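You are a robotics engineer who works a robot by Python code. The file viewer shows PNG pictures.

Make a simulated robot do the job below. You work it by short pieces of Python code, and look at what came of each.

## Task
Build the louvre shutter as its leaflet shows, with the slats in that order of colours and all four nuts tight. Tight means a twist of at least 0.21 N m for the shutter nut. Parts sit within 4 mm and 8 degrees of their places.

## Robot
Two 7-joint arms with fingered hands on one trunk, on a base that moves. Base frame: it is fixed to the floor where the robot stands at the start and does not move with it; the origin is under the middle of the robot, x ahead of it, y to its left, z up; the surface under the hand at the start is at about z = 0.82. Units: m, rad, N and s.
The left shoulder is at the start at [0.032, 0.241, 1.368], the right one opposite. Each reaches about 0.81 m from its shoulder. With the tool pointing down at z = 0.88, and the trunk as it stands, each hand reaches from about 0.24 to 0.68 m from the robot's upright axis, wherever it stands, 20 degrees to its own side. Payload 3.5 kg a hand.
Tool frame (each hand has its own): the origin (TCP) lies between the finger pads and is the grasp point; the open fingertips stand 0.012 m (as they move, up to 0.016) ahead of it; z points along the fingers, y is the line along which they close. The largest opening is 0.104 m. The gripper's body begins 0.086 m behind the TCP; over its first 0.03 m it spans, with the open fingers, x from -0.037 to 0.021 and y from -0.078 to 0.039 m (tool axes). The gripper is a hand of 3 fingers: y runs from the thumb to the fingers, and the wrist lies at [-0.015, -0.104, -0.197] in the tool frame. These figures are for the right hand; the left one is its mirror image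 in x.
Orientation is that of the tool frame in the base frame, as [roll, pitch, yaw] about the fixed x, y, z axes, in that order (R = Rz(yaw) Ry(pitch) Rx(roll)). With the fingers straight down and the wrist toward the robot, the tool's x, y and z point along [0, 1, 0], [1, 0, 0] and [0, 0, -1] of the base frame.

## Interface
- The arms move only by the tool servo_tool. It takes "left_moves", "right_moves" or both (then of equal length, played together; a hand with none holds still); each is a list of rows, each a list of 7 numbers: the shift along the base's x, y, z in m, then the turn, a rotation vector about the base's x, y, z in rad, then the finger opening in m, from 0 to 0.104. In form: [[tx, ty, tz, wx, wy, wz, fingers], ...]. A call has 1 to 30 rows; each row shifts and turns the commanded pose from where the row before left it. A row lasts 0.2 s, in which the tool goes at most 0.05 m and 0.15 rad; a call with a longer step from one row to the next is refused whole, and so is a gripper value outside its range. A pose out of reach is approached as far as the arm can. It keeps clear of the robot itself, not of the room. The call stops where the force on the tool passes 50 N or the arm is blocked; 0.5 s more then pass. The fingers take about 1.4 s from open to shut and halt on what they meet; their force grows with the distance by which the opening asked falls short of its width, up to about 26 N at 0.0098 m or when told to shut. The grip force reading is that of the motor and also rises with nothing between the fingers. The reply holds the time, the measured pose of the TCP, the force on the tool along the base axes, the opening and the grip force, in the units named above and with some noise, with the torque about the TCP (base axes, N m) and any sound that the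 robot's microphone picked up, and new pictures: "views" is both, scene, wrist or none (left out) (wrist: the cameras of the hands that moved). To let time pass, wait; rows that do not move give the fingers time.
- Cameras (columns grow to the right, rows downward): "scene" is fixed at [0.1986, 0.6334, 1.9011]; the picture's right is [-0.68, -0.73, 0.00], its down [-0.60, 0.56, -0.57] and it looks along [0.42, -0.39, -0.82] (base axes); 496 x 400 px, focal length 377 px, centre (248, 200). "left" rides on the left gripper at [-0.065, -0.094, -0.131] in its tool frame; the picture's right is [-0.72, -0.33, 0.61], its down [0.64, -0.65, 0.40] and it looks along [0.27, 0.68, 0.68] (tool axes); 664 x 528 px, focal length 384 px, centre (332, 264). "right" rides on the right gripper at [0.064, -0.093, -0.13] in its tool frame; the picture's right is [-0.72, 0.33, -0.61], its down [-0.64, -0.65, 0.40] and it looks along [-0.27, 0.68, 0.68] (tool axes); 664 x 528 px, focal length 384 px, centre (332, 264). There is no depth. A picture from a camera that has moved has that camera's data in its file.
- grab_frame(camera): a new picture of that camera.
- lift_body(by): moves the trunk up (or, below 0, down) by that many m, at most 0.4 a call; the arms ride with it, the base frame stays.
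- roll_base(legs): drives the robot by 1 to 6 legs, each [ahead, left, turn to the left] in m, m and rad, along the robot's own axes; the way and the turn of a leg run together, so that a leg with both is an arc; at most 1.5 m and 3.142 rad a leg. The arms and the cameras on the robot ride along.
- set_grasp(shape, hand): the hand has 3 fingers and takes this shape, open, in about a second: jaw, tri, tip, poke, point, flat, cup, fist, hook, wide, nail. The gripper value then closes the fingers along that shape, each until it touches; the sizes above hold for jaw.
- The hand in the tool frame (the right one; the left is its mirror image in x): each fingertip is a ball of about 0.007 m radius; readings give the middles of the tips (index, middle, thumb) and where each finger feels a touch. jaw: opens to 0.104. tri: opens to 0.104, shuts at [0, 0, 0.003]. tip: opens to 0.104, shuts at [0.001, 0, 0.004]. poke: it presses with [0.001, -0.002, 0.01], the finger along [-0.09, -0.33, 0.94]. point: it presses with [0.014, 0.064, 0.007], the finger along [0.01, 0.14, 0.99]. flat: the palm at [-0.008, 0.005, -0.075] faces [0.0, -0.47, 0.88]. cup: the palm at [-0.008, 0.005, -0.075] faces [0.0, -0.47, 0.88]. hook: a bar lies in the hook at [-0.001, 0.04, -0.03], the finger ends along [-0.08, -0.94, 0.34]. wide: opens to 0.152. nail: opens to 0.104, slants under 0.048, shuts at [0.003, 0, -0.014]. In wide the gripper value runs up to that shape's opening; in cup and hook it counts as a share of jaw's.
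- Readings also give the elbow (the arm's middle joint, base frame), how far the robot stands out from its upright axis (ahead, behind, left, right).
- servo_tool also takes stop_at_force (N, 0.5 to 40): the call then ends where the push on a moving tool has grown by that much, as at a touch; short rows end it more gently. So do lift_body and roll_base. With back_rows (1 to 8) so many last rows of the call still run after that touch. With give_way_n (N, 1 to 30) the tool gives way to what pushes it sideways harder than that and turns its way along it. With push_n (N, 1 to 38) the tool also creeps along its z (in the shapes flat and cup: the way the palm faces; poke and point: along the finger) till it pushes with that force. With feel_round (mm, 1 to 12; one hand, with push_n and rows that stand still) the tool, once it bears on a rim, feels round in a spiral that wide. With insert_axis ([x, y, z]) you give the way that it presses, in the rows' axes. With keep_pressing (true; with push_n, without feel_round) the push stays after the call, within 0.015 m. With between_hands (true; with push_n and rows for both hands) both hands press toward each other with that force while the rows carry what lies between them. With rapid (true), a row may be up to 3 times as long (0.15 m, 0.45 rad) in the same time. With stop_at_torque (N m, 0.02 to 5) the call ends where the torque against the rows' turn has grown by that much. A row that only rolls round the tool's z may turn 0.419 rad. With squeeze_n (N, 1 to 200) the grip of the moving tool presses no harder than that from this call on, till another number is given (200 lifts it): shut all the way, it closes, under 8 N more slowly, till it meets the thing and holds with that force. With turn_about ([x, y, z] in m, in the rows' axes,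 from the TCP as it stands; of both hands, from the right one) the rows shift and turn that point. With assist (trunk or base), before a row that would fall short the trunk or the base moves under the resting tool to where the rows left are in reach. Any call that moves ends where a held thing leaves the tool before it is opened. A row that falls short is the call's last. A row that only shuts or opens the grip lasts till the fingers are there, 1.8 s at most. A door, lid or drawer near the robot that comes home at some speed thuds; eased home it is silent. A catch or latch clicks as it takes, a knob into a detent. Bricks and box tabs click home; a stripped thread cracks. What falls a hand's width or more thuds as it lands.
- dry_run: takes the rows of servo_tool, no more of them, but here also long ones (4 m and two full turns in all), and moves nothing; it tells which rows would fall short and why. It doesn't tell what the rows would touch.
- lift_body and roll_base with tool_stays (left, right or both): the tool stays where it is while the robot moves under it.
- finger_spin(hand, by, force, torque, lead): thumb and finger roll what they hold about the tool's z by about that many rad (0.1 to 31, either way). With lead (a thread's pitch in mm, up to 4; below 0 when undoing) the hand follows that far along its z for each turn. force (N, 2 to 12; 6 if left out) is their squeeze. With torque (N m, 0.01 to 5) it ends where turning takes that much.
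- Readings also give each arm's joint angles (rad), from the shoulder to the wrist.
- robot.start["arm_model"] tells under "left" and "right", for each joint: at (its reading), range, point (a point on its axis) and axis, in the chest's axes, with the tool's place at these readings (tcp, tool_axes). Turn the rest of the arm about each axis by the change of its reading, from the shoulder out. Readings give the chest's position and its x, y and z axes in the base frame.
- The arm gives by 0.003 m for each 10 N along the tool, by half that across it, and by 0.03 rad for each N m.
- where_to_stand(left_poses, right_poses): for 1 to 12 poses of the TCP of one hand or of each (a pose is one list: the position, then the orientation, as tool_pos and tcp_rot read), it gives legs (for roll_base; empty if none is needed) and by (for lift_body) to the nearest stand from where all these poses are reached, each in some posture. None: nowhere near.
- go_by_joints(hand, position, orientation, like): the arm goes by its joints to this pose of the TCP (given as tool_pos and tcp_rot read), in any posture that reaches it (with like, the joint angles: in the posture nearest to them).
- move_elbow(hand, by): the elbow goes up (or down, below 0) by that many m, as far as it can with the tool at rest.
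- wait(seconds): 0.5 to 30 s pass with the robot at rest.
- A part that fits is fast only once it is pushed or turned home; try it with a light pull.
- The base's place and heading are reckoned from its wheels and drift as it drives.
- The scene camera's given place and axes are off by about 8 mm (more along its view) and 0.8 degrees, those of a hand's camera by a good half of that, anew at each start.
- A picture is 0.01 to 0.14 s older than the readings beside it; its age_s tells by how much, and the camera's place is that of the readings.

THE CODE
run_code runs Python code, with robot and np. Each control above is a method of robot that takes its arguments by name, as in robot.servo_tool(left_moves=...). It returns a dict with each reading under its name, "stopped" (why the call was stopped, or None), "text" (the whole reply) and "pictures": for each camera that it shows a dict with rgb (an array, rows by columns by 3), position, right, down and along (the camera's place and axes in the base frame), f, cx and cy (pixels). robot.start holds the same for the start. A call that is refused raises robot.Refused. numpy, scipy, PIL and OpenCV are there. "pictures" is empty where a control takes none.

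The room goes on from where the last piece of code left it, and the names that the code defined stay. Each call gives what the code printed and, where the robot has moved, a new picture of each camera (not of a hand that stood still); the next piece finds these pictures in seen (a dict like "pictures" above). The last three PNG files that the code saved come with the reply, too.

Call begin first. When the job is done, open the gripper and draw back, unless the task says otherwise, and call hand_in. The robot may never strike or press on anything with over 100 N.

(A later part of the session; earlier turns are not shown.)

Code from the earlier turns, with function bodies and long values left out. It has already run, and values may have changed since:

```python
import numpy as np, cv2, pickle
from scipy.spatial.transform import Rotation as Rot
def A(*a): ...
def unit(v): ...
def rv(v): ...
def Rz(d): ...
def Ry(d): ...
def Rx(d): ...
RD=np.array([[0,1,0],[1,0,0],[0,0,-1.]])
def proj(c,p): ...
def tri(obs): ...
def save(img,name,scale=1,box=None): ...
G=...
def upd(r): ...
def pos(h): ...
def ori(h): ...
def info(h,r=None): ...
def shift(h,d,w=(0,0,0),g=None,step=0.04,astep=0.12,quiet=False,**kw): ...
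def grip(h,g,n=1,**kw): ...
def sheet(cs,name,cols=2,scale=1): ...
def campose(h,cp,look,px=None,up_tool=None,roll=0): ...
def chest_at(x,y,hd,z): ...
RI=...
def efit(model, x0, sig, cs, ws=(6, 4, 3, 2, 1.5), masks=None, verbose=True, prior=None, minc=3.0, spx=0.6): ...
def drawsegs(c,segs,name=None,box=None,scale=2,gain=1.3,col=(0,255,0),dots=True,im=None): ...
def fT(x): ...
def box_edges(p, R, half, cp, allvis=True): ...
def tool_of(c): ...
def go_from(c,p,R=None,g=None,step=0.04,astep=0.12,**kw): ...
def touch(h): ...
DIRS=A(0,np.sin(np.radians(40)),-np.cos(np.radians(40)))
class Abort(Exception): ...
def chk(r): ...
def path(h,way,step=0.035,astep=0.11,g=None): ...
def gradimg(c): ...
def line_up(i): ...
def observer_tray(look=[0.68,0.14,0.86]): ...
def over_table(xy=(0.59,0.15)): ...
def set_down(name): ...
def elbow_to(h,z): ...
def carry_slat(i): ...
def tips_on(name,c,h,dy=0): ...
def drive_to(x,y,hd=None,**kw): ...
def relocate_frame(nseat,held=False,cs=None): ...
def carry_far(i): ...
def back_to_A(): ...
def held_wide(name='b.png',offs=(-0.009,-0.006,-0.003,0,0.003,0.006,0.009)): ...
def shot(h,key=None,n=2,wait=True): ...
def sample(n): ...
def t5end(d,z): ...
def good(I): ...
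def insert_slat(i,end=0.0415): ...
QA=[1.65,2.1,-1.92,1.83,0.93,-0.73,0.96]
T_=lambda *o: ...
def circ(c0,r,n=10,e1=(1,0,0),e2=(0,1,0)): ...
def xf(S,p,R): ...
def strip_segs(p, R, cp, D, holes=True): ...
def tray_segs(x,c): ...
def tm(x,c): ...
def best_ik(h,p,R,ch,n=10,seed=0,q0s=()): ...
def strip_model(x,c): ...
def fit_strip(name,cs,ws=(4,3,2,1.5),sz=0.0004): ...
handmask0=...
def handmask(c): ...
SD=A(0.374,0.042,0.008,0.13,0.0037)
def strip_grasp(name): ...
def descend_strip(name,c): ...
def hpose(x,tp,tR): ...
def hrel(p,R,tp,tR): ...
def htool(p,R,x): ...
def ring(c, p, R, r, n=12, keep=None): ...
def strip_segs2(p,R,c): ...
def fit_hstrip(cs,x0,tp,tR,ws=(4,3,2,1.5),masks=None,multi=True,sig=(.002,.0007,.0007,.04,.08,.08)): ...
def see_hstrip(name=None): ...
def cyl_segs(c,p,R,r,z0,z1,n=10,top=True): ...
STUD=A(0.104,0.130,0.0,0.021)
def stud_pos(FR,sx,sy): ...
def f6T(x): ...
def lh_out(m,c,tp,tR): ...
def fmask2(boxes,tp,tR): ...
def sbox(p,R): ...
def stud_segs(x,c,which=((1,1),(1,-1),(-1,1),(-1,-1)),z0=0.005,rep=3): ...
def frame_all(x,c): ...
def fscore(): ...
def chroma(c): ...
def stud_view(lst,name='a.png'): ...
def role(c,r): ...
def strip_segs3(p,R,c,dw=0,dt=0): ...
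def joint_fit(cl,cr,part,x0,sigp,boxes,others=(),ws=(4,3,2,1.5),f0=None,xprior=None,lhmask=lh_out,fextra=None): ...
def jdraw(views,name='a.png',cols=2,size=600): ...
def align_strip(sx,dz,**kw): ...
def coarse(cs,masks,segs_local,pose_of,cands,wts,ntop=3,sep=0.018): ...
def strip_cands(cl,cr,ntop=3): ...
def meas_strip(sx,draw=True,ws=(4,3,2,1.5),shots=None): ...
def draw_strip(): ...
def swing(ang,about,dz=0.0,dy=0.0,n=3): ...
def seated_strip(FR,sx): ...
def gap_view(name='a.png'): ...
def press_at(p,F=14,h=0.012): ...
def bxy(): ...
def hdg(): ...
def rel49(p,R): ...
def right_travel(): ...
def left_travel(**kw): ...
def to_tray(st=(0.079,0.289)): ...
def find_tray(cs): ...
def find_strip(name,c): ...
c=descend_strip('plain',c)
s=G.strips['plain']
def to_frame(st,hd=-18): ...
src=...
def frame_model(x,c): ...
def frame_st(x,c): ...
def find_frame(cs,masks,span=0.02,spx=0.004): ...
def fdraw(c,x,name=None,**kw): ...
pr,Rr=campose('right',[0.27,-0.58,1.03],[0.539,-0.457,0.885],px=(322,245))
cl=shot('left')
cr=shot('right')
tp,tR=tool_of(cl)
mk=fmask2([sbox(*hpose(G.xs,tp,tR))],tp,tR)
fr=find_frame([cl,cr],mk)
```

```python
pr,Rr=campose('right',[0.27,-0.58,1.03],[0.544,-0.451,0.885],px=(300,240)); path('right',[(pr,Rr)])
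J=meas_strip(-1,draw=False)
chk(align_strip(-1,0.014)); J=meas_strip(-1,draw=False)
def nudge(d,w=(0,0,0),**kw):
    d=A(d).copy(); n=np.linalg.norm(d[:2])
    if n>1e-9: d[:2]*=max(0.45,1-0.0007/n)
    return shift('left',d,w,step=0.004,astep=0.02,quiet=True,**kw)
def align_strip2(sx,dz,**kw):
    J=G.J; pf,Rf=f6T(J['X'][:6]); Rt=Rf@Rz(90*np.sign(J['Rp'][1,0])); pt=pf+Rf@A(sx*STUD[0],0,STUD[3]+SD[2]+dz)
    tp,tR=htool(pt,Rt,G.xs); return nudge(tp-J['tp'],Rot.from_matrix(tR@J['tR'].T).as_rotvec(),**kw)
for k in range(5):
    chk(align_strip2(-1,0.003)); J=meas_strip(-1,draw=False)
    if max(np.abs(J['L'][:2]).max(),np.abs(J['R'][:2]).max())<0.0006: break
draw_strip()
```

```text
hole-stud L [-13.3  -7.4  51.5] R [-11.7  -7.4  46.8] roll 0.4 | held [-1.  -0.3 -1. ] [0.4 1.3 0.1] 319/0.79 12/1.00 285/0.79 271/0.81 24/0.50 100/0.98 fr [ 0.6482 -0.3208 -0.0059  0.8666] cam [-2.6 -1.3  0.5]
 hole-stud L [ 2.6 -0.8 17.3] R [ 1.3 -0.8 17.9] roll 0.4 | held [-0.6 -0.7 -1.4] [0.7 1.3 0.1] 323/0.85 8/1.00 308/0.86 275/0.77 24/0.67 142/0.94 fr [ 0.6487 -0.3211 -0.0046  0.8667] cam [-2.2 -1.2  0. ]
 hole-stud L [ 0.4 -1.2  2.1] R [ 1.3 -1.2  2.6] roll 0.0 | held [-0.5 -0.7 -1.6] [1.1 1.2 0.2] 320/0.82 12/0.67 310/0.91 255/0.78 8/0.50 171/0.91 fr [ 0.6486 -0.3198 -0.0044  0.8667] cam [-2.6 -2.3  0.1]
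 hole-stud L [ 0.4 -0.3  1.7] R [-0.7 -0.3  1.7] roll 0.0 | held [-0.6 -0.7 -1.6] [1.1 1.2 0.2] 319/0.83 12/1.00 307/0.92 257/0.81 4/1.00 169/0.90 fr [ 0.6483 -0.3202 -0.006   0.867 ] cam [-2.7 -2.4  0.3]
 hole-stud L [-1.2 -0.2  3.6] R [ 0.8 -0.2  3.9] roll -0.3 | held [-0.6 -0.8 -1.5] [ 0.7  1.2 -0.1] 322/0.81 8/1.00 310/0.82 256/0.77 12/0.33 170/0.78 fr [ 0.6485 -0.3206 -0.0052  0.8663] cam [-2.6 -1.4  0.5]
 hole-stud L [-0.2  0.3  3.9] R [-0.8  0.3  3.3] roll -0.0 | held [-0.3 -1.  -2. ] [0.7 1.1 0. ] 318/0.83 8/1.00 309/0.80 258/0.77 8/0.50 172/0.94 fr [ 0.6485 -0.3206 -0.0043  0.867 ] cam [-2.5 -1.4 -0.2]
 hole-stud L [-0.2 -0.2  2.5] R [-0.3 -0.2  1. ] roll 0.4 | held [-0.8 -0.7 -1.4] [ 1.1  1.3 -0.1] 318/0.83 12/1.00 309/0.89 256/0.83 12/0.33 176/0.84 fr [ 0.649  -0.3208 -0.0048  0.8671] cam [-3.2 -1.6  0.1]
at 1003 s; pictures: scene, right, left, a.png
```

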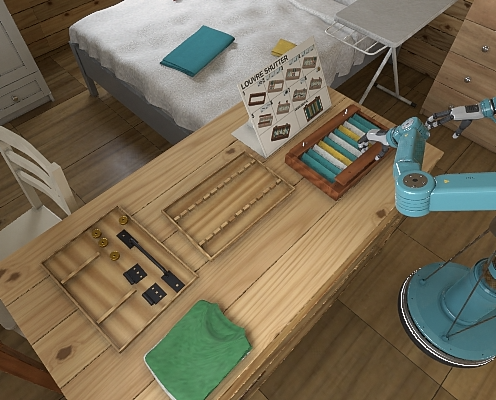

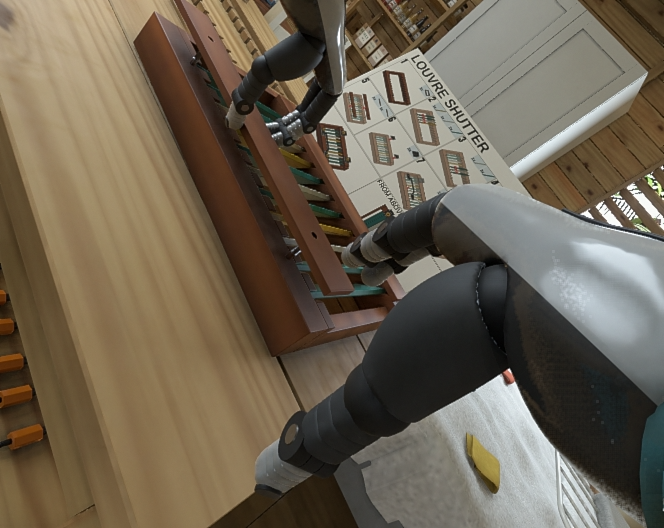

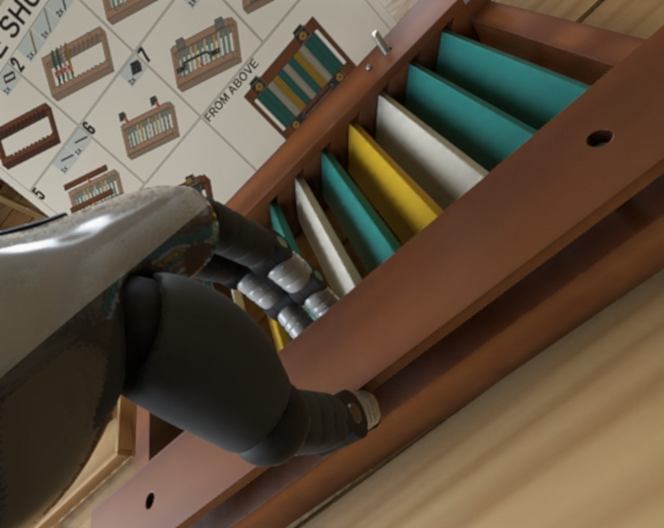

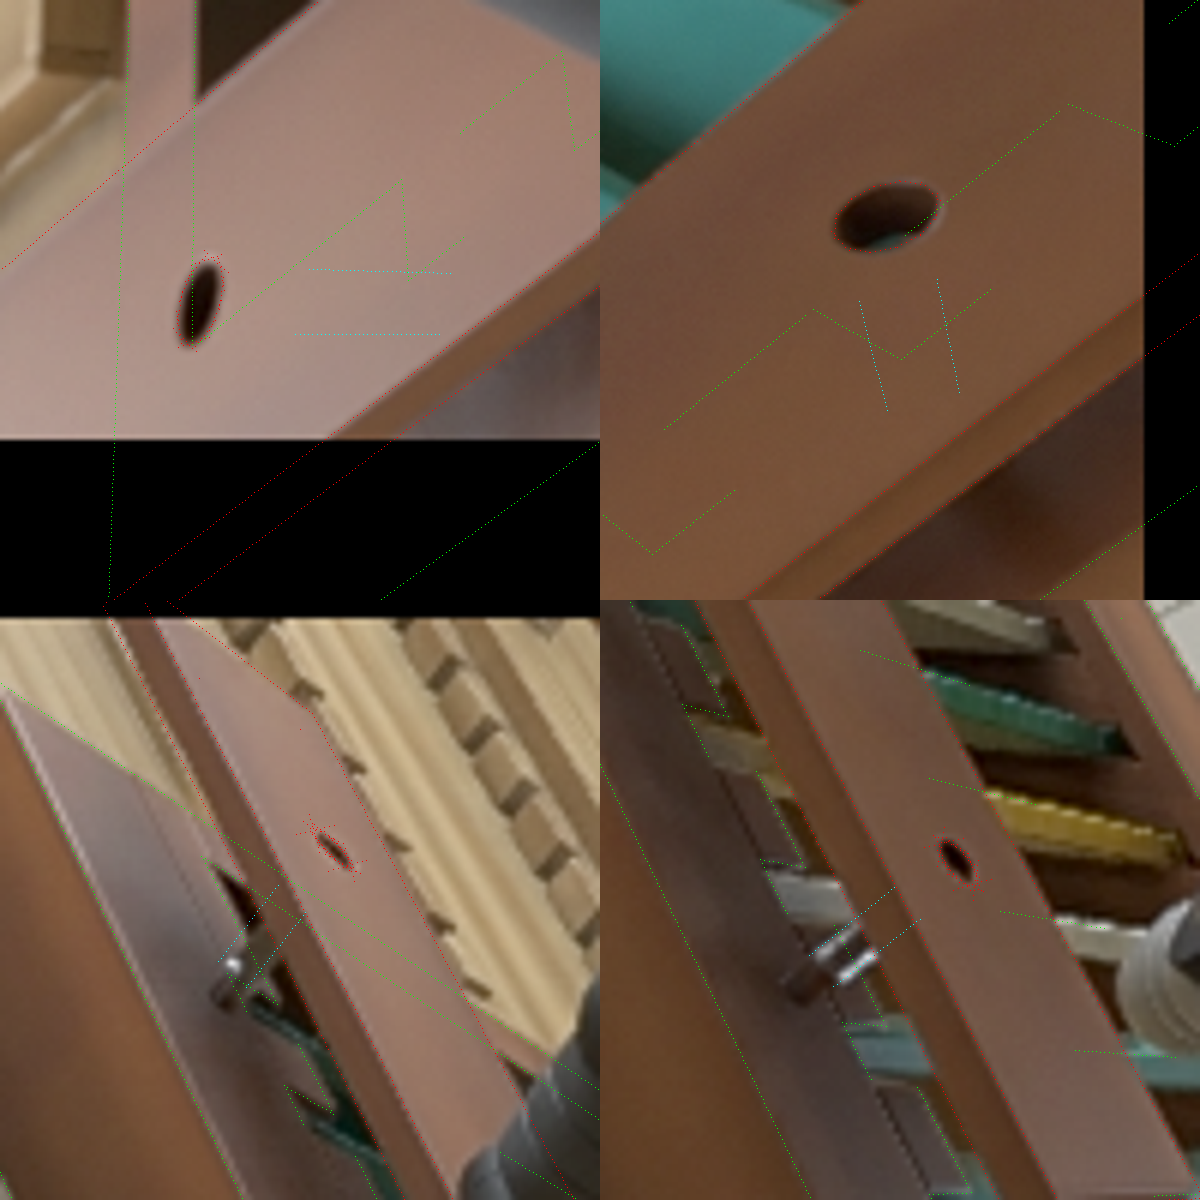

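```python
r=shift('left',[0,0,-0.008],step=0.0015,stop_at_force=2.5); J=meas_strip(-1); print(G.r['left_mean force'])
```

```text
L t 1004.3 p [0.5452, -0.3201, 0.8927] rpy [179.3   0.9  89.7] F [0.7, -0.9, -1.5] M [-0.03, 0.03, -0.03] w 0.0354 gf 15.1 
   | left_touch: [[-0.006, 0.0199, 0.0046], [0.0107, 0.0191, 0.0025], [-0.0003, -0.0216, 0.0029]]
   | left joints allow a turn about the tool's z of: [2.618, -2.618]
 hole-stud L [ 0.4  0.8 -5. ] R [-0.3  0.8 -6.3] roll -0.1 | held [-0.8 -0.6 -1.2] [ 0.4  1.3 -0.2] 315/0.83 8/0.00 310/0.91 235/0.80 0/0.00 186/0.92 fr [ 0.6494 -0.3214  0.0007  0.8659] cam [-1.9  0.3  0.4]
[-0.05, 0.24, -0.73]
at 1005 s; pictures: scene, left, a.png
```

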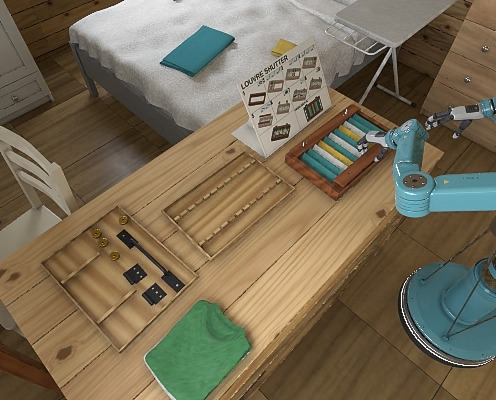

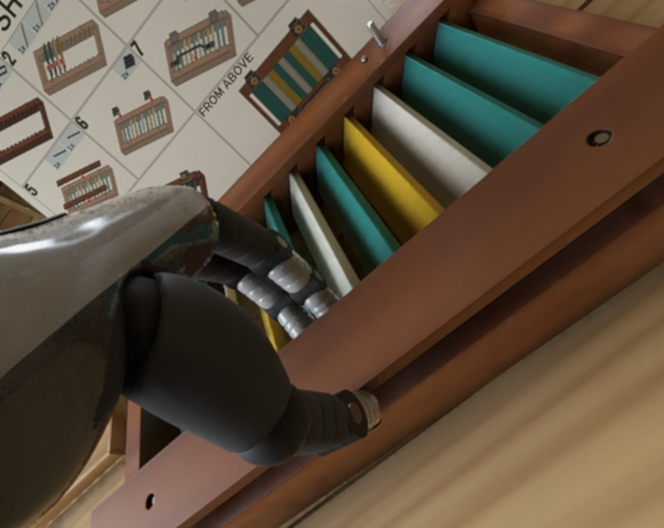

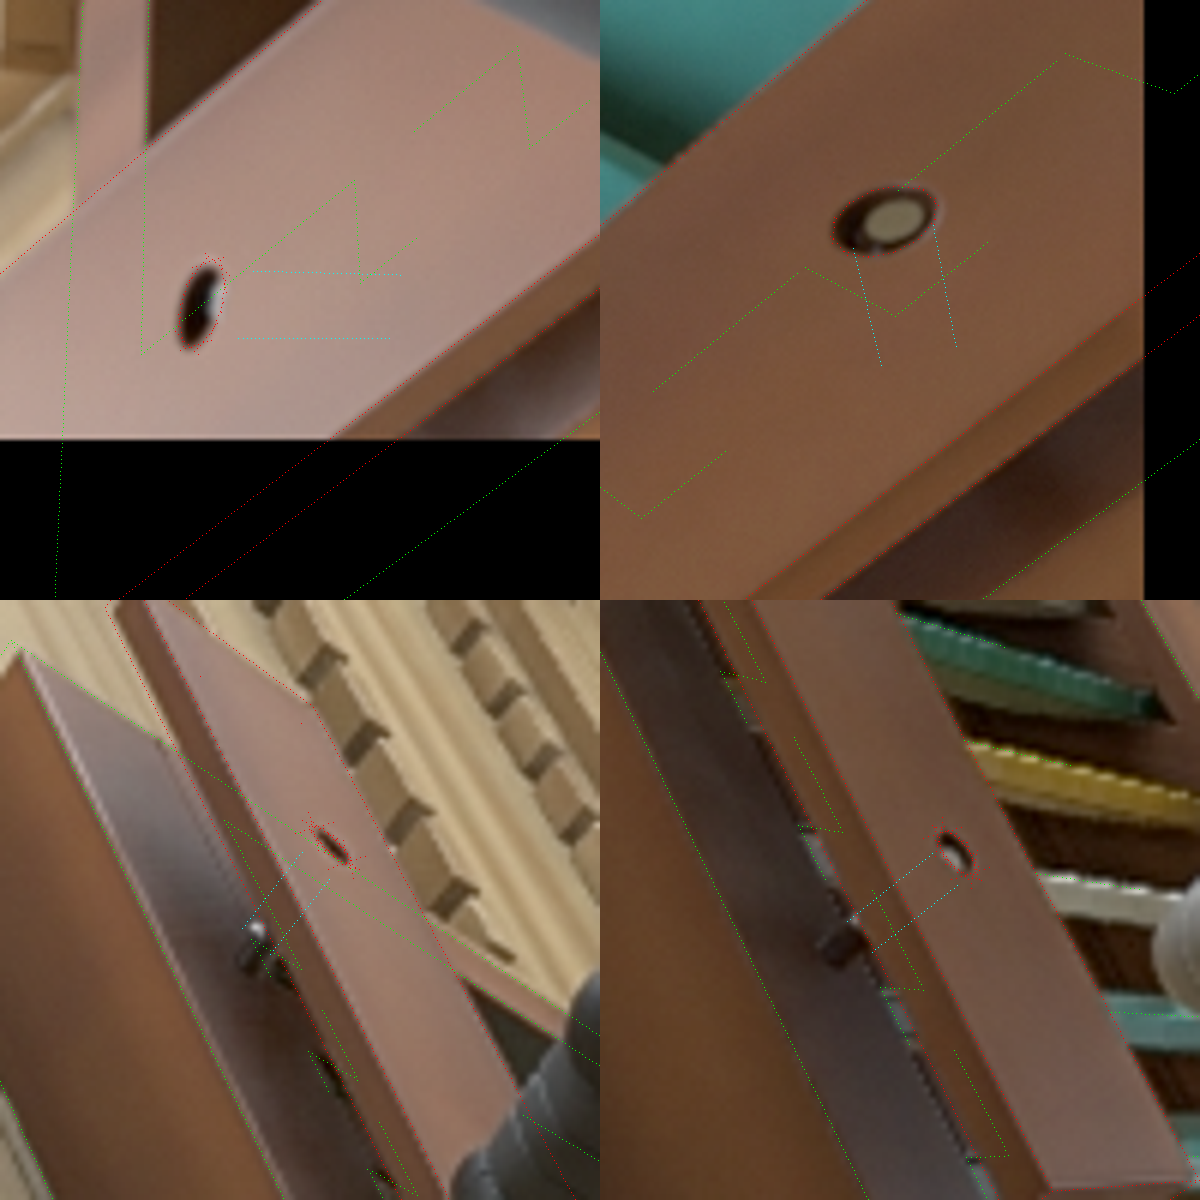

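```python
r=shift('left',[0,0,-0.014],step=0.003,stop_at_force=4)
grip('left',0.05,1,quiet=True); chk(shift('left',[0,0,0.04],step=0.012,stop_at_force=5,quiet=True))
r=upd(robot.set_grasp(shape='poke',hand='left')); G.grip['left']=0.0
p0,_=seated_strip(J['X'][:6],-1); print(p0)
print(press_at(p0+[0,0,0.004],F=12,h=0.012))
for dy in (0.09,-0.09): print(press_at(p0+[0,dy,0]))
chk(shift('left',[0,0.05,0.04],quiet=True))
cl=shot('left'); cr=shot('right')
x=efit(lambda x,c:strip_segs3(A(x[0],x[1],x[3]),rv([0,0,x[2]])@Rz(90)@Ry(np.degrees(x[4]))@Rx(np.degrees(x[5])),c)[:20],[p0[0],p0[1],-0.003,0.8745,0,0],[.002,.002,.004,.004,.02,.05],[cl,cr],ws=(4,3,2,1.5))
G.have[-1]=True; G.studz[(-1,1)]=G.studz[(-1,-1)]=0.010
fdraw(cr,J['X'][:6],'a.png',box=(100,0,460,380),scale=3)
```

```text
L t 1006.7 p [0.5469, -0.319, 0.8811] rpy [179.3   0.9  89.6] F [-0.8, 0.1, 0.8] M [-0.02, 0.03, -0.02] w 0.0354 gf 15.0 STOP:stopped in row 5 (left hand): the force on the tool changed by as much as was asked; the commanded pose now lies on the row's line, as far along as the tool got
   | left_touch: [[-0.0062, 0.0203, 0.0042], [0.0119, 0.02, 0.0021], [0.0007, -0.0224, 0.0028]]
   | left joints allow a turn about the tool's z of: [2.443, -2.443]
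   | stopped in row 5 (left hand): the force on the tool changed by as much as was asked; the commanded pose now lies on the row's line, as far along as the tool got
[ 0.5453 -0.3215  0.8737]
0.8853
L t 1020.4 p [0.5492, -0.2288, 0.8869] rpy [179.4   0.2  90. ] F [-0.6, 0.5, 2.7] M [0.02, -0.02, 0.01] w 0.0002 gf 0.0 STOP:stopped in row 11 (left hand): the force on the tool changed by as much as was asked; the commanded pose now lies on the row's line, as far along as the tool got
   | left_touch: [[-0.0049, 0.004, 0.011], -, -]
   | left joints allow a turn about the tool's z of: [2.443, -2.793]
   | stopped in row 11 (left hand): the force on the tool changed by as much as was asked; the commanded pose now lies on the row's line, as far along as the tool got
0.8869
L t 1026.6 p [0.5475, -0.4115, 0.887] rpy [179.2   0.2  90.1] F [-2.3, 0.2, 4.1] M [-0.01, -0.01, -0.03] w 0.0002 gf 0.0 STOP:stopped in row 11 (left hand): the force on the tool changed by as much as was asked; the commanded pose now lies on the row's line, as far along as the tool got
   | left_touch: [[-0.0049, 0.0033, 0.0108], -, -]
   | left joints allow a turn about the tool's z of: [2.269, -1.92]
   | stopped in row 11 (left hand): the force on the tool changed by as much as was asked; the commanded pose now lies on the row's line, as far along as the tool got
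0.887
fit n 461 med 0.19 in 0.94 x [ 0.546  -0.3205 -0.0037  0.8737  0.0003 -0.0116] sd [0.0474 0.0732 0.4456 0.078  0.6244 2.497 ]
at 1029 s; pictures: scene, left, a.png
```

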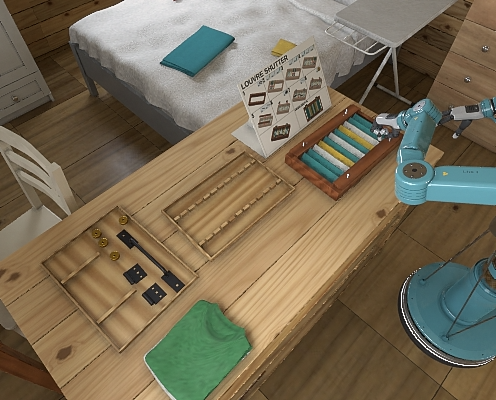

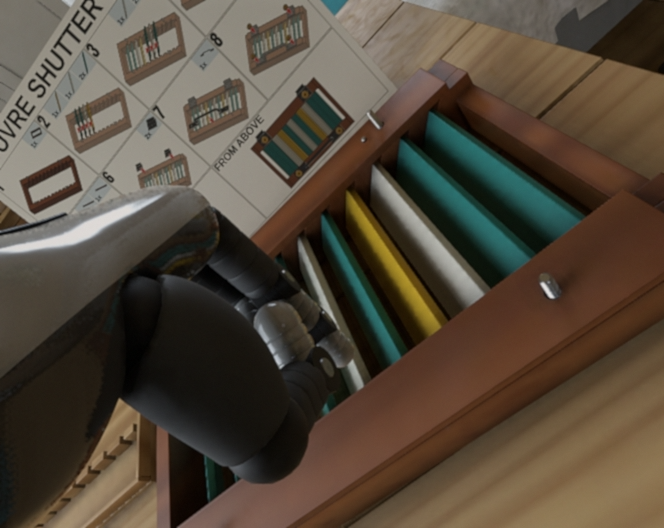

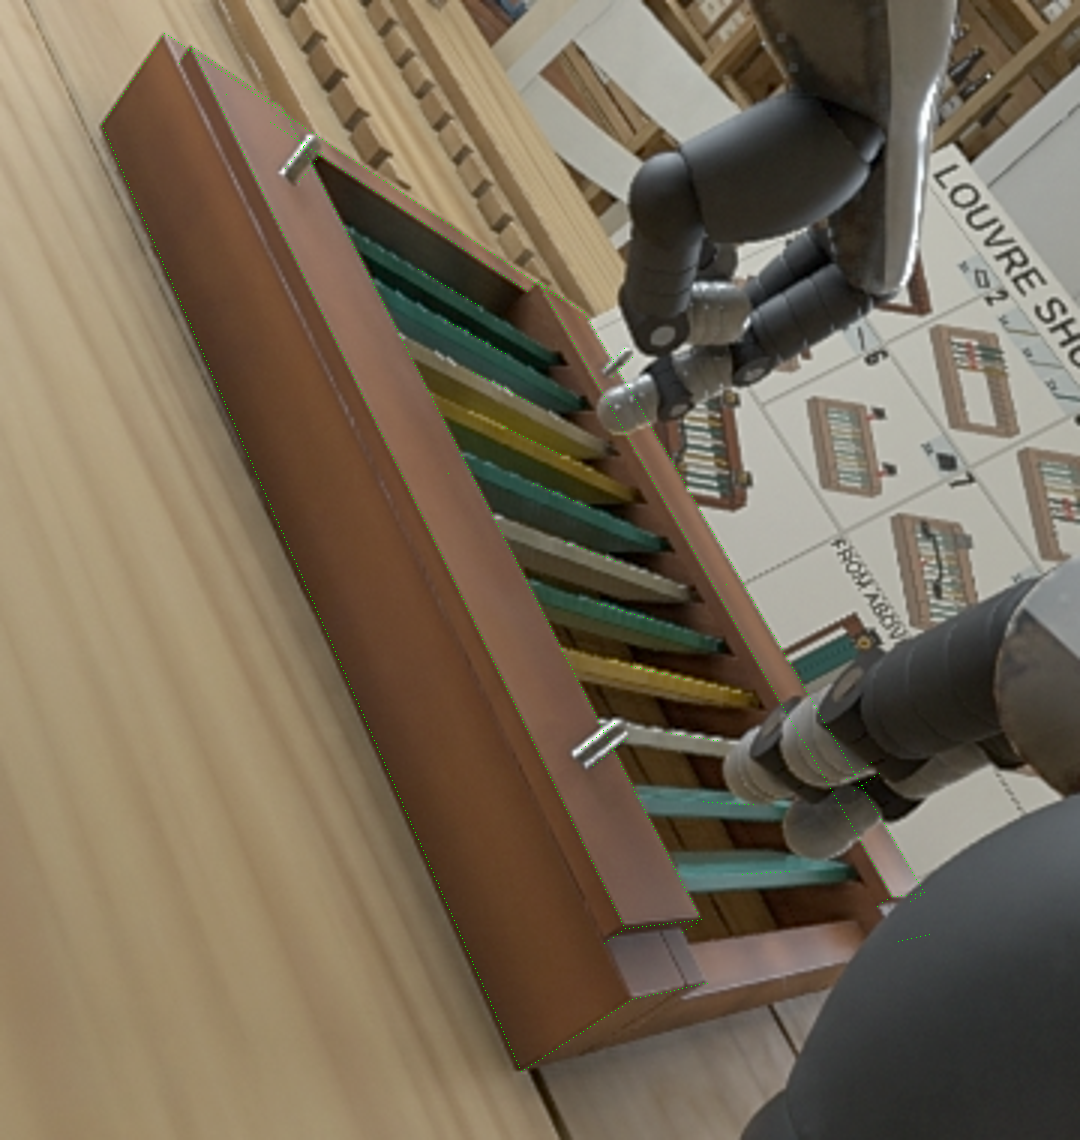

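```python
G.FR=np.r_[J['X'][:2],-0.004,0.8663]
r=upd(robot.set_grasp(shape='jaw',hand='left')); G.grip['left']=0.104; grip('left',0.012,1,quiet=True)
to_tray()
hv=[]
for p,R in (([0.70,0.60,0.90],RD),([0.78,0.59,0.89],RD),([0.74,0.56,0.89],Rz(45)@RD),([0.74,0.55,0.89],Rz(90)@RD),([0.66,0.55,0.89],Rz(90)@RD)):
    try: path('left',[(p,R)],step=0.03); hv.append(shot('left')); print(G.r['left_joint angles'])
    except Abort as e: print(e); break
sheet(hv[:4],'a.png')
```

```text
base [-0.0525, -0.4481, -0.856] chest [-0.0237, -0.4798, 1.228] lean 6.3 travel [-0.323, 0.431] out [0.548, 0.24, 0.648, 0.359]
base [0.0871, 0.2937, -0.865] chest [0.1143, 0.2645, 1.2293] lean 6.3 travel [-0.323, 0.431] out [0.548, 0.24, 0.648, 0.359]
[1.201, 2.239, -1.922, 1.95, 0.618, -0.358, 1.374]
[0.958, 1.972, -1.738, 1.616, 0.899, -0.234, 1.271]
[1.246, 1.92, -1.772, 1.918, 0.777, -1.136, 2.033]
[1.293, 1.677, -1.688, 1.641, 1.157, -1.569, 2.51]
[1.344, 1.827, -1.829, 1.983, 1.101, -1.585, 2.719]
at 1054 s; pictures: scene, right, left, a.png
```

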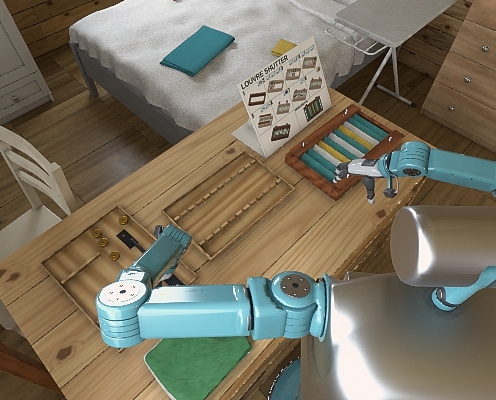

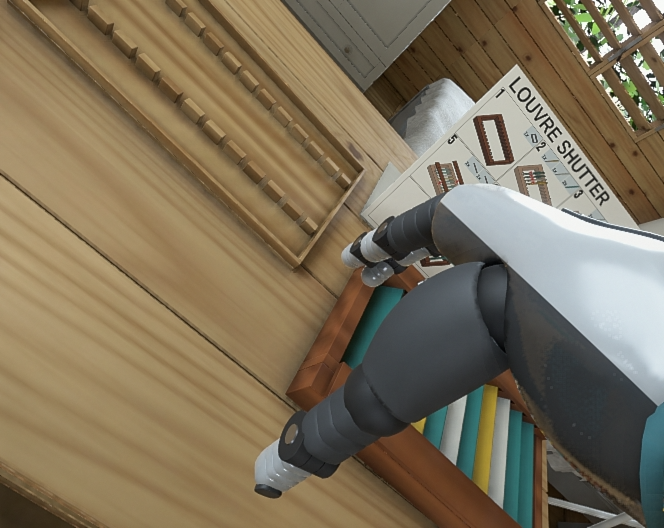

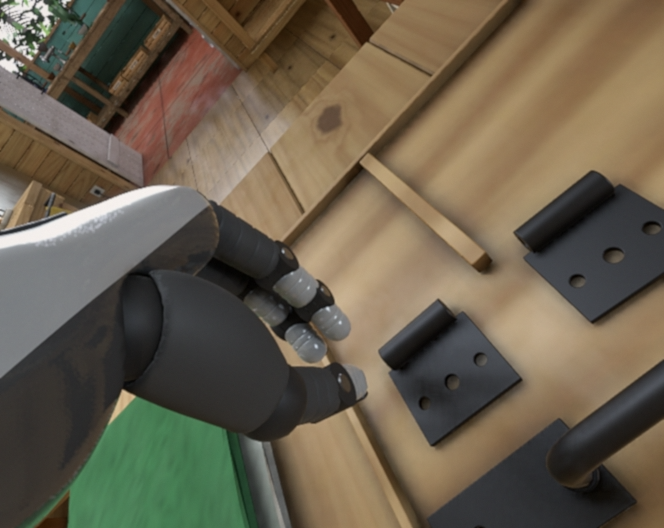

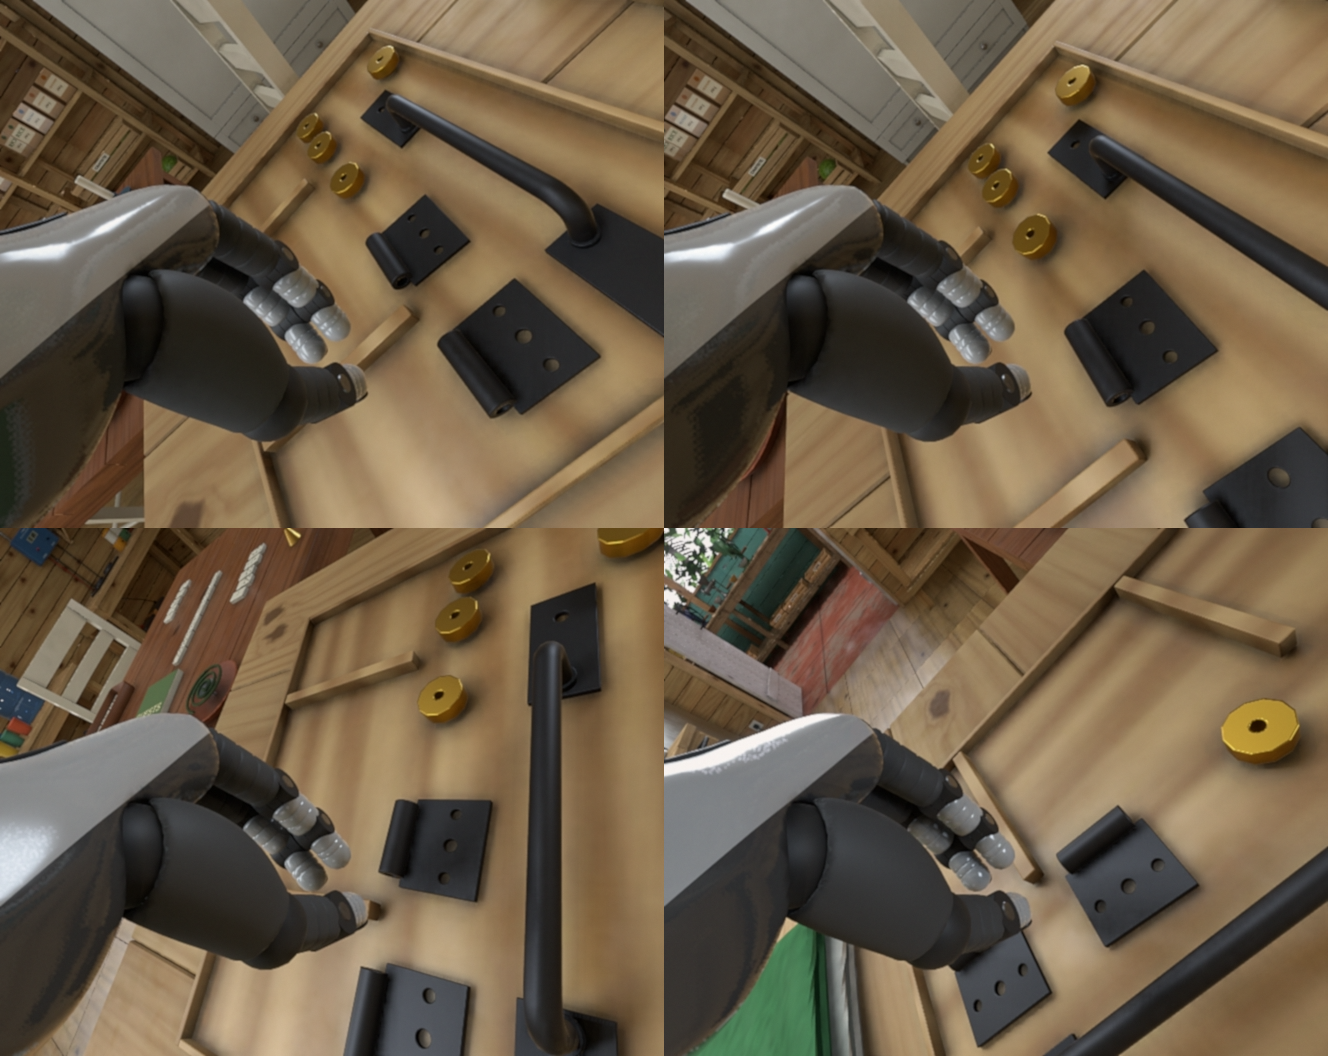

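```python
src='''
def cyl_sil(c,a,b,r):
    ax=unit(b-a); v=c['position']-a; v=v-ax*(v@ax); d=np.linalg.norm(v); v/=d; w=np.cross(ax,v); ca=r/d; sa=np.sqrt(1-ca*ca)
    return [(a+r*(ca*v+s*sa*w),b+r*(ca*v+s*sa*w)) for s in (-1,1)]
def hinge_segs(p,R,c,D=None,holes=True):
    a,b1,b2,t,s,r0,r1,yb,zb,rb,lb=HD if D is None else D; cp=R.T@(c['position']-p); S=[]
    W=lambda *v: p+R@A(v)
    # outline of the plate: lower edge where its side face shows, else upper edge
    z=-t if cp[1]<-b1 else 0; S+=[(W(-a,-b1,z),W(a,-b1,z))]
    for sg in (-1,1):
        z=-t if sg*cp[0]>a else 0; S+=[(W(sg*a,-b1,z),W(sg*a,b2-0.008,z))]
    sil=cyl_sil(c,W(-lb,yb,zb),W(lb,yb,zb),rb); sil.sort(key=lambda e:-(R.T@(e[0]-p))[1]); S+=sil[:1]
    for sg in (-1,1):
        q=W(sg*lb,yb,zb); facing=sg*cp[0]>lb; v=unit(c['position']-q)
        S+=ring(c,q,np.stack([R[:,1],R[:,2],R[:,0]],1),rb,10,keep=lambda U: ((U@v<-0.1) if facing else (U@v>0.1))&(U@R[:,1]>-0.2))
    if holes:
        for x,r in ((0,r0),(s,r1),(-s,r1)):
            q=W(x,0,0); v=unit(c['position']-q); S+=ring(c,q,R,r,10,keep=lambda U:U@v>0)+ring(c,q-R[:,2]*t,R,r,10,keep=lambda U:U@v<=0)
    return S
'''
open('lib36.py','w').write(src); exec(src)
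HD=A(0.0265,0.019,0.024,0.002,0.018,0.0038,0.0032,0.029,0.004,0.0065,0.022)
h1=tri([(hv[0],523.5,336.5),(hv[2],424,510),(hv[3],336,460),(hv[4],451,382)]); h2=tri([(hv[0],424,234),(hv[1],483,327),(hv[2],450,317),(hv[3],464,358),(hv[4],613,256)]); print(h1,h2)
def hm2(x,c): return hinge_segs(A(x[0],x[1],x[6]),rv([0,0,x[2]]),c,x[7:])+hinge_segs(A(x[3],x[4],x[6]),rv([0,0,x[5]]),c,x[7:])
x0=np.r_[h1[0][:2],0.05,h2[0][:2],0.0,0.828,HD]
x=efit(hm2,x0,np.r_[.002,.002,.05,.002,.002,.05,.002,[.003]*11],hv,ws=(8,6,4,3,2,1.5))
HD=x[7:].copy(); G.hinges={'h1':x[[0,1,2,6]],'h2':x[[3,4,5,6]]}
ims=[]
for c,n in ((hv[0],'h1'),(hv[1],'h2'),(hv[2],'h2'),(hv[4],'h1')):
    s=G.hinges[n]; u,v=proj(c,s[[0,1,3]]+[0,0.007,0]); ims.append(np.array(drawsegs(c,hm2(x,c),box=(int(u)-90,int(v)-90,int(u)+90,int(v)+90),scale=3.5,gain=2.0)))
save(np.vstack([np.hstack(ims[:2]),np.hstack(ims[2:])]),'a.png')
```

```text
(array([0.6851, 0.5347, 0.83  ]), [array([ 0.4, -0.4]), array([-0.5,  0.9]), array([0.7, 0.1]), array([-0.3, -0.7])]) (array([0.777 , 0.5386, 0.8303]), [array([ 1.3, -0.4]), array([-1.8, -0.6]), array([0.4, 1.1]), array([0.7, 0.2]), array([-1.7, -1.2])])
fit n 746 med 0.25 in 0.75 x [ 0.685   0.5347  0.041   0.7772  0.5386 -0.0083  0.8307  0.0267  0.0179  0.024   0.0029  0.018   0.0037  0.0031  0.0297  0.0034  0.0076  0.0216] sd [0.0339 0.0499 1.7471 0.0321 0.053  1.7644 0.1038 0.0406 0.0565 3.     0.1741 0.0453 0.0548 0.044  0.4638 0.2663 0.4837 0.1153]
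at 1054 s; pictures: a.png
```

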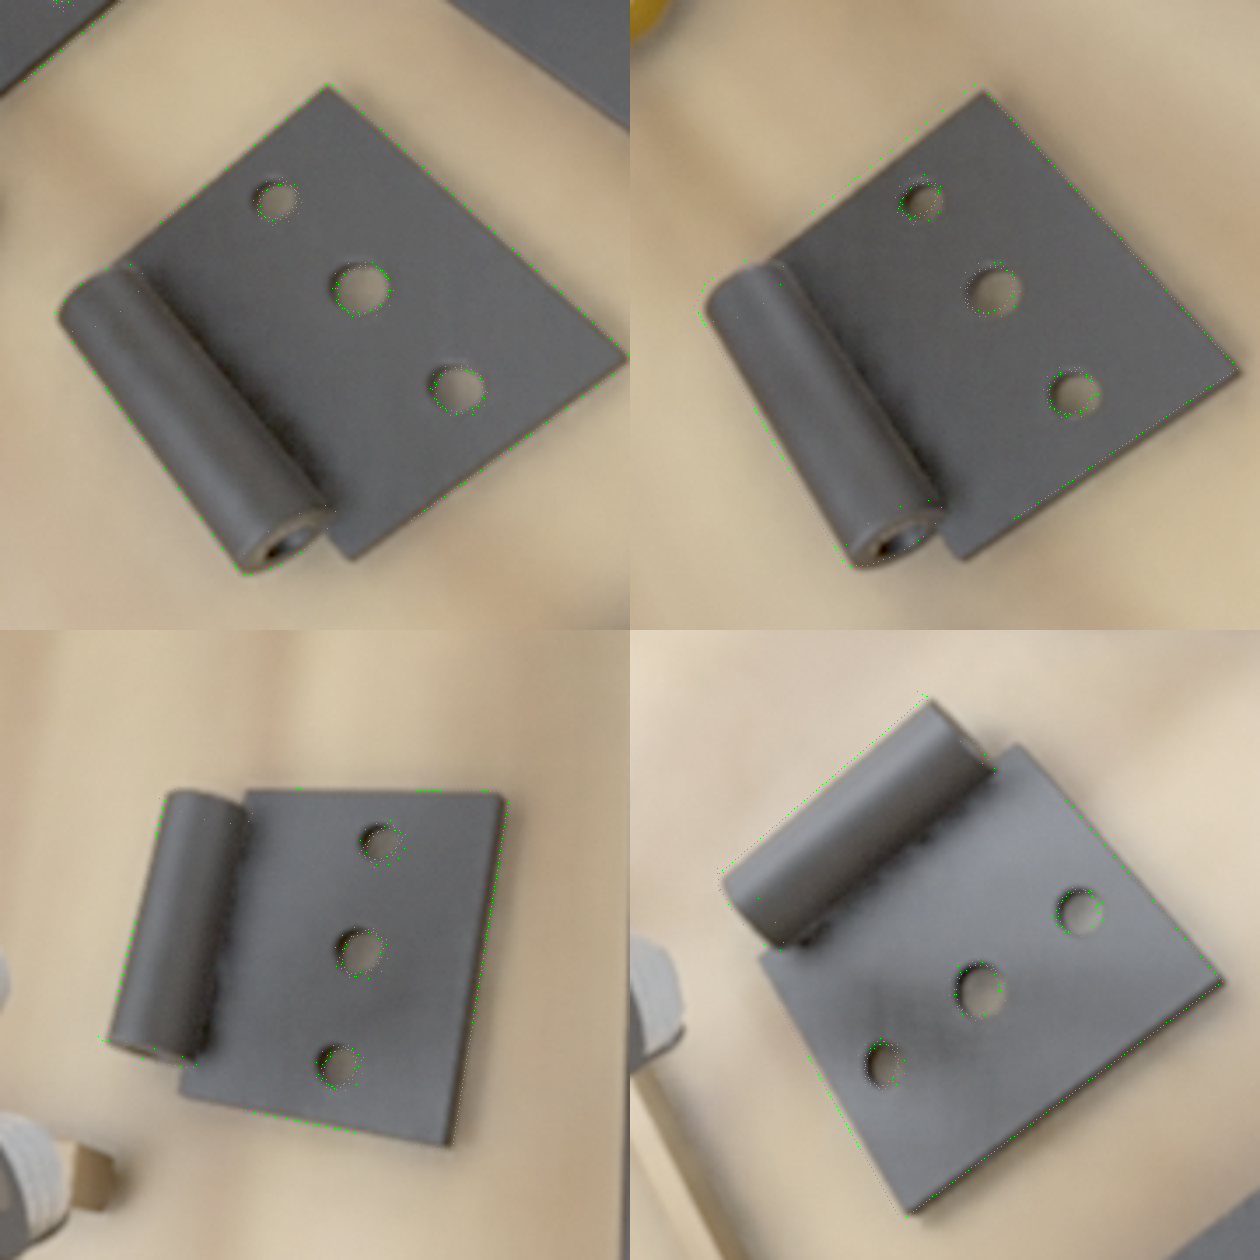

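```python
src='''
HD=A(0.0267,0.0179,0.027,0.003,0.018,0.0037,0.0031,0.030,0.004,0.007,0.0216)
def hinge_model(x,c): return hinge_segs(x[[0,1,3]],rv([0,0,x[2]]),c)
def fit_hinge(name,cs,ws=(4,3,2,1.5),sz=0.0005):
    x=efit(hinge_model,G.hinges[name],[.004,.004,.05,sz],cs,ws=ws,verbose=False); q=np.mean(np.abs(G.lastfit[1])<0.7)
    print(' hinge',name,x,'moved',np.round((x-G.hinges[name])*1000,1),'q %.2f n %d'%(q,len(G.lastfit[1])))
    if q<0.6: raise Abort('hinge fit poor')
    G.hinges[name]=x; return x
HT=6.0
def hinge_grasp(name,dx=0.0):
    s=G.hinges[name]; Rh=rv([0,0,s[2]]); R=Rh@Rx(-HT)@Rz(90)@RD
    return s[[0,1,3]]+Rh@A(dx,HD[7],0.0065)-R@A(0.001,-0.0005,0.0033),R
def descend_to(getpose,fit,c,hover=0.018,F=2.5,extra=0.0015):
    fit(c); p,R=getpose(); chk(go_from(c,p+[0,0,hover],R,step=0.012,quiet=True))
    for k in range(4):
        c=shot('left'); fit(c); p,R=getpose(); tp,tR=tool_of(c); e=tp-p; print(' hover err',np.round(R.T@(e-[0,0,hover])*1000,1),np.round(np.degrees(Rot.from_matrix(R.T@tR).as_rotvec()),1))
        if np.linalg.norm(e[:2])<0.0013: break
        chk(nudge(p+[0,0,hover]-tp,Rot.from_matrix(R@tR.T).as_rotvec()))
    d=p-tp; d[:2]*=0.5
    r=shift('left',d-[0,0,extra],step=0.0025,stop_at_force=F,quiet=True)
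    c=shot('left'); fit(c); p,R=getpose(); tp,tR=tool_of(c); print(' astride err',np.round(R.T@(tp-p)*1000,1),np.round(np.degrees(Rot.from_matrix(R.T@tR).as_rotvec()),1),G.r['left_mean force'],touch('left'))
    return c
'''
open('lib37.py','w').write(src); exec(src)
p,R=hinge_grasp('h2'); print(p,R)
path('left',[(p+[0,0,0.055],R)],g=0.022,step=0.025)
c=shot('left'); fit_hinge('h2',[c]); print(G.r['left_fingertips'],G.r['left_joint angles'])
drawsegs(c,hinge_model(G.hinges['h2'],c),'a.png',box=(260,260,560,528),scale=4,gain=1.8)
```

```text
[0.7785 0.5694 0.8404] [[-1.      0.0083 -0.0009]
 [ 0.0083  0.9945 -0.1045]
 [-0.     -0.1045 -0.9945]]
 hinge h2 [ 0.7774  0.5385 -0.0056  0.831 ] moved [ 0.2 -0.1  2.7  0.3] q 0.91 n 88
[[-0.0058, 0.0175, 0.0035], [0.0115, 0.0184, 0.0043], [0.0004, -0.0188, 0.0026]] [1.368, 1.679, -1.733, 1.452, 1.223, -1.452, 2.304]
at 1055 s; pictures: scene, left, a.png
```

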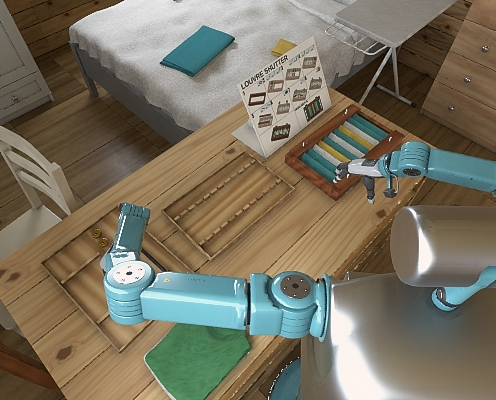

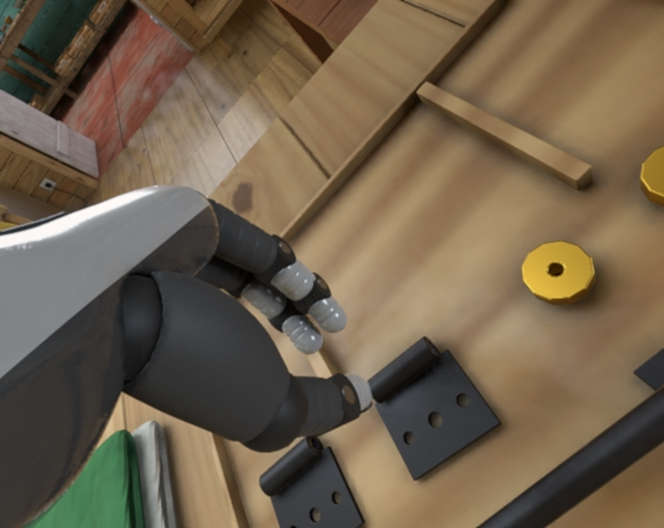

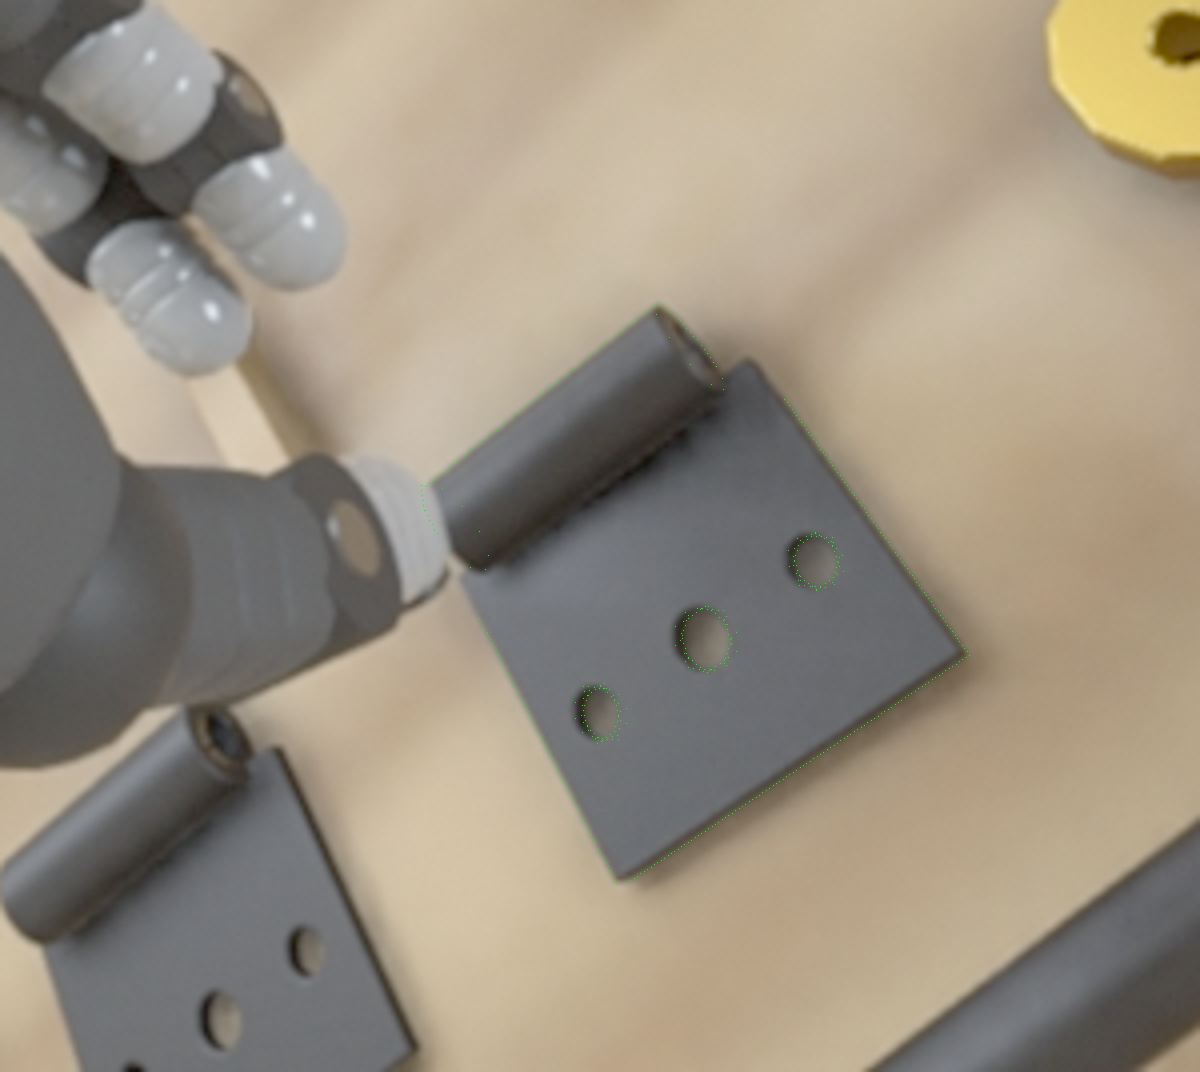

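```python
src='''
TP_=np.array([[(125,385),(235,420),(265,430),(303,409),(345,394),(362,378),(358,358),(340,347),(325,347),(290,357),(258,312),(215,280)],
[(125,398),(245,446),(275,452),(310,436),(360,416),(373,402),(368,382),(352,372),(330,376),(290,375),(260,320),(215,283)],
[(125,402),(240,463),(265,474),(325,472),(372,455),(387,437),(382,412),(365,402),(345,405),(300,398),(262,325),(215,285)]],float)
def handmask(c):
    if c['hand']!='left' or 'tips' not in c or c['tips'][2][1]<-0.04 or c['tips'][2][2]<-0.025: return handmask0(c)
    if 'hmask' in c: return c['hmask'].copy()
    m=np.zeros((528,664),np.uint8); ty=-c['tips'][2][1]
    P=np.array([[np.interp(ty,[0.0076,0.0188,0.0329],TP_[:,i,k]) for k in (0,1)] for i in range(12)])
    cv2.fillPoly(m,[np.int32(np.r_[P,[(125,280)]])],255); cv2.fillPoly(m,[np.int32([[0,222],[180,183],[215,198],[218,275],[128,395],[85,452],[28,528],[0,528]])],255)
    tp,tR=tool_of(c); pts=[(215,198),(200,272),(245,298)]
    for t in c['tips'][:2]:
        for off,r in (((0,0,0),0.0078),((0,0.010,-0.011),0.0085),((0,0.016,-0.03),0.009)):
            w=tp+tR@(t+A(off)); uv=proj(c,w); rr=384*r/((w-c['position'])@c['along']); pts+=[tuple(uv+rr*A(np.cos(a),np.sin(a))) for a in np.arange(8)*np.pi/4]
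    cv2.fillConvexPoly(m,cv2.convexHull(np.int32(pts)),255)
    w=tp+tR@c['tips'][2]; uv=proj(c,w); cv2.circle(m,(int(uv[0]),int(uv[1])),int(384*0.0072/((w-c['position'])@c['along'])),255,-1)
    c['hmask']=255-cv2.dilate(m,cv2.getStructuringElement(cv2.MORPH_ELLIPSE,(9,9))); return c['hmask'].copy()
'''
open('lib38.py','w').write(src); exec(src)
c=descend_to(lambda:hinge_grasp('h2'),lambda c:fit_hinge('h2',[c]),c)
d=dict(c); d['rgb']=np.where(handmask(c)[...,None]>0,c['rgb'],(c['rgb']*0.7+A(0,0,50)).astype(np.uint8))
drawsegs(d,hinge_model(G.hinges['h2'],c),'a.png',box=(220,240,520,528),scale=4,gain=1.8)
```

```text
hinge h2 [ 0.7774  0.5384 -0.0052  0.8311] moved [ 0.  -0.   0.3  0.1] q 0.91 n 92
 hinge h2 [ 0.7778  0.5386 -0.0051  0.8309] moved [ 0.3  0.2  0.1 -0.3] q 0.94 n 94
 hover err [-2.4  1.7  1.1] [-0.2  0.  -0. ]
 hinge h2 [ 0.7772  0.5389 -0.0057  0.8306] moved [-0.6  0.2 -0.6 -0.3] q 0.94 n 94
 hover err [-1.   0.2  0.2] [-0.2  0.  -0.1]
L t 1060.5 p [0.7795, 0.5687, 0.8398] rpy [-174.    -0.1  179.8] F [0.6, 0.0, -0.4] M [0.01, -0.02, 0.01] w 0.0222 gf 0.0 STOP:stopped in row 8 (left hand): the force on the tool changed by as much as was asked; the commanded pose now lies on the row's line, as far along as the tool got
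   | left_touch: [-, -, [-0.0044, -0.0218, 0.012]]
   | left joints allow a turn about the tool's z of: [2.793, -0.873]
   | stopped in row 8 (left hand): the force on the tool changed by as much as was asked; the commanded pose now lies on the row's line, as far along as the tool got
 hinge h2 [ 0.7777  0.5385 -0.0072  0.8302] moved [ 0.5 -0.3 -1.5 -0.4] q 0.91 n 92
 astride err [ 0.1 -0.4  0.5] [-0.   0.  -0.1] [-0.16, 0.25, 0.3] ['left_touch: [-, -, [-0.0043, -0.0218, 0.0119]]']
at 1061 s; pictures: scene, left, a.png
```

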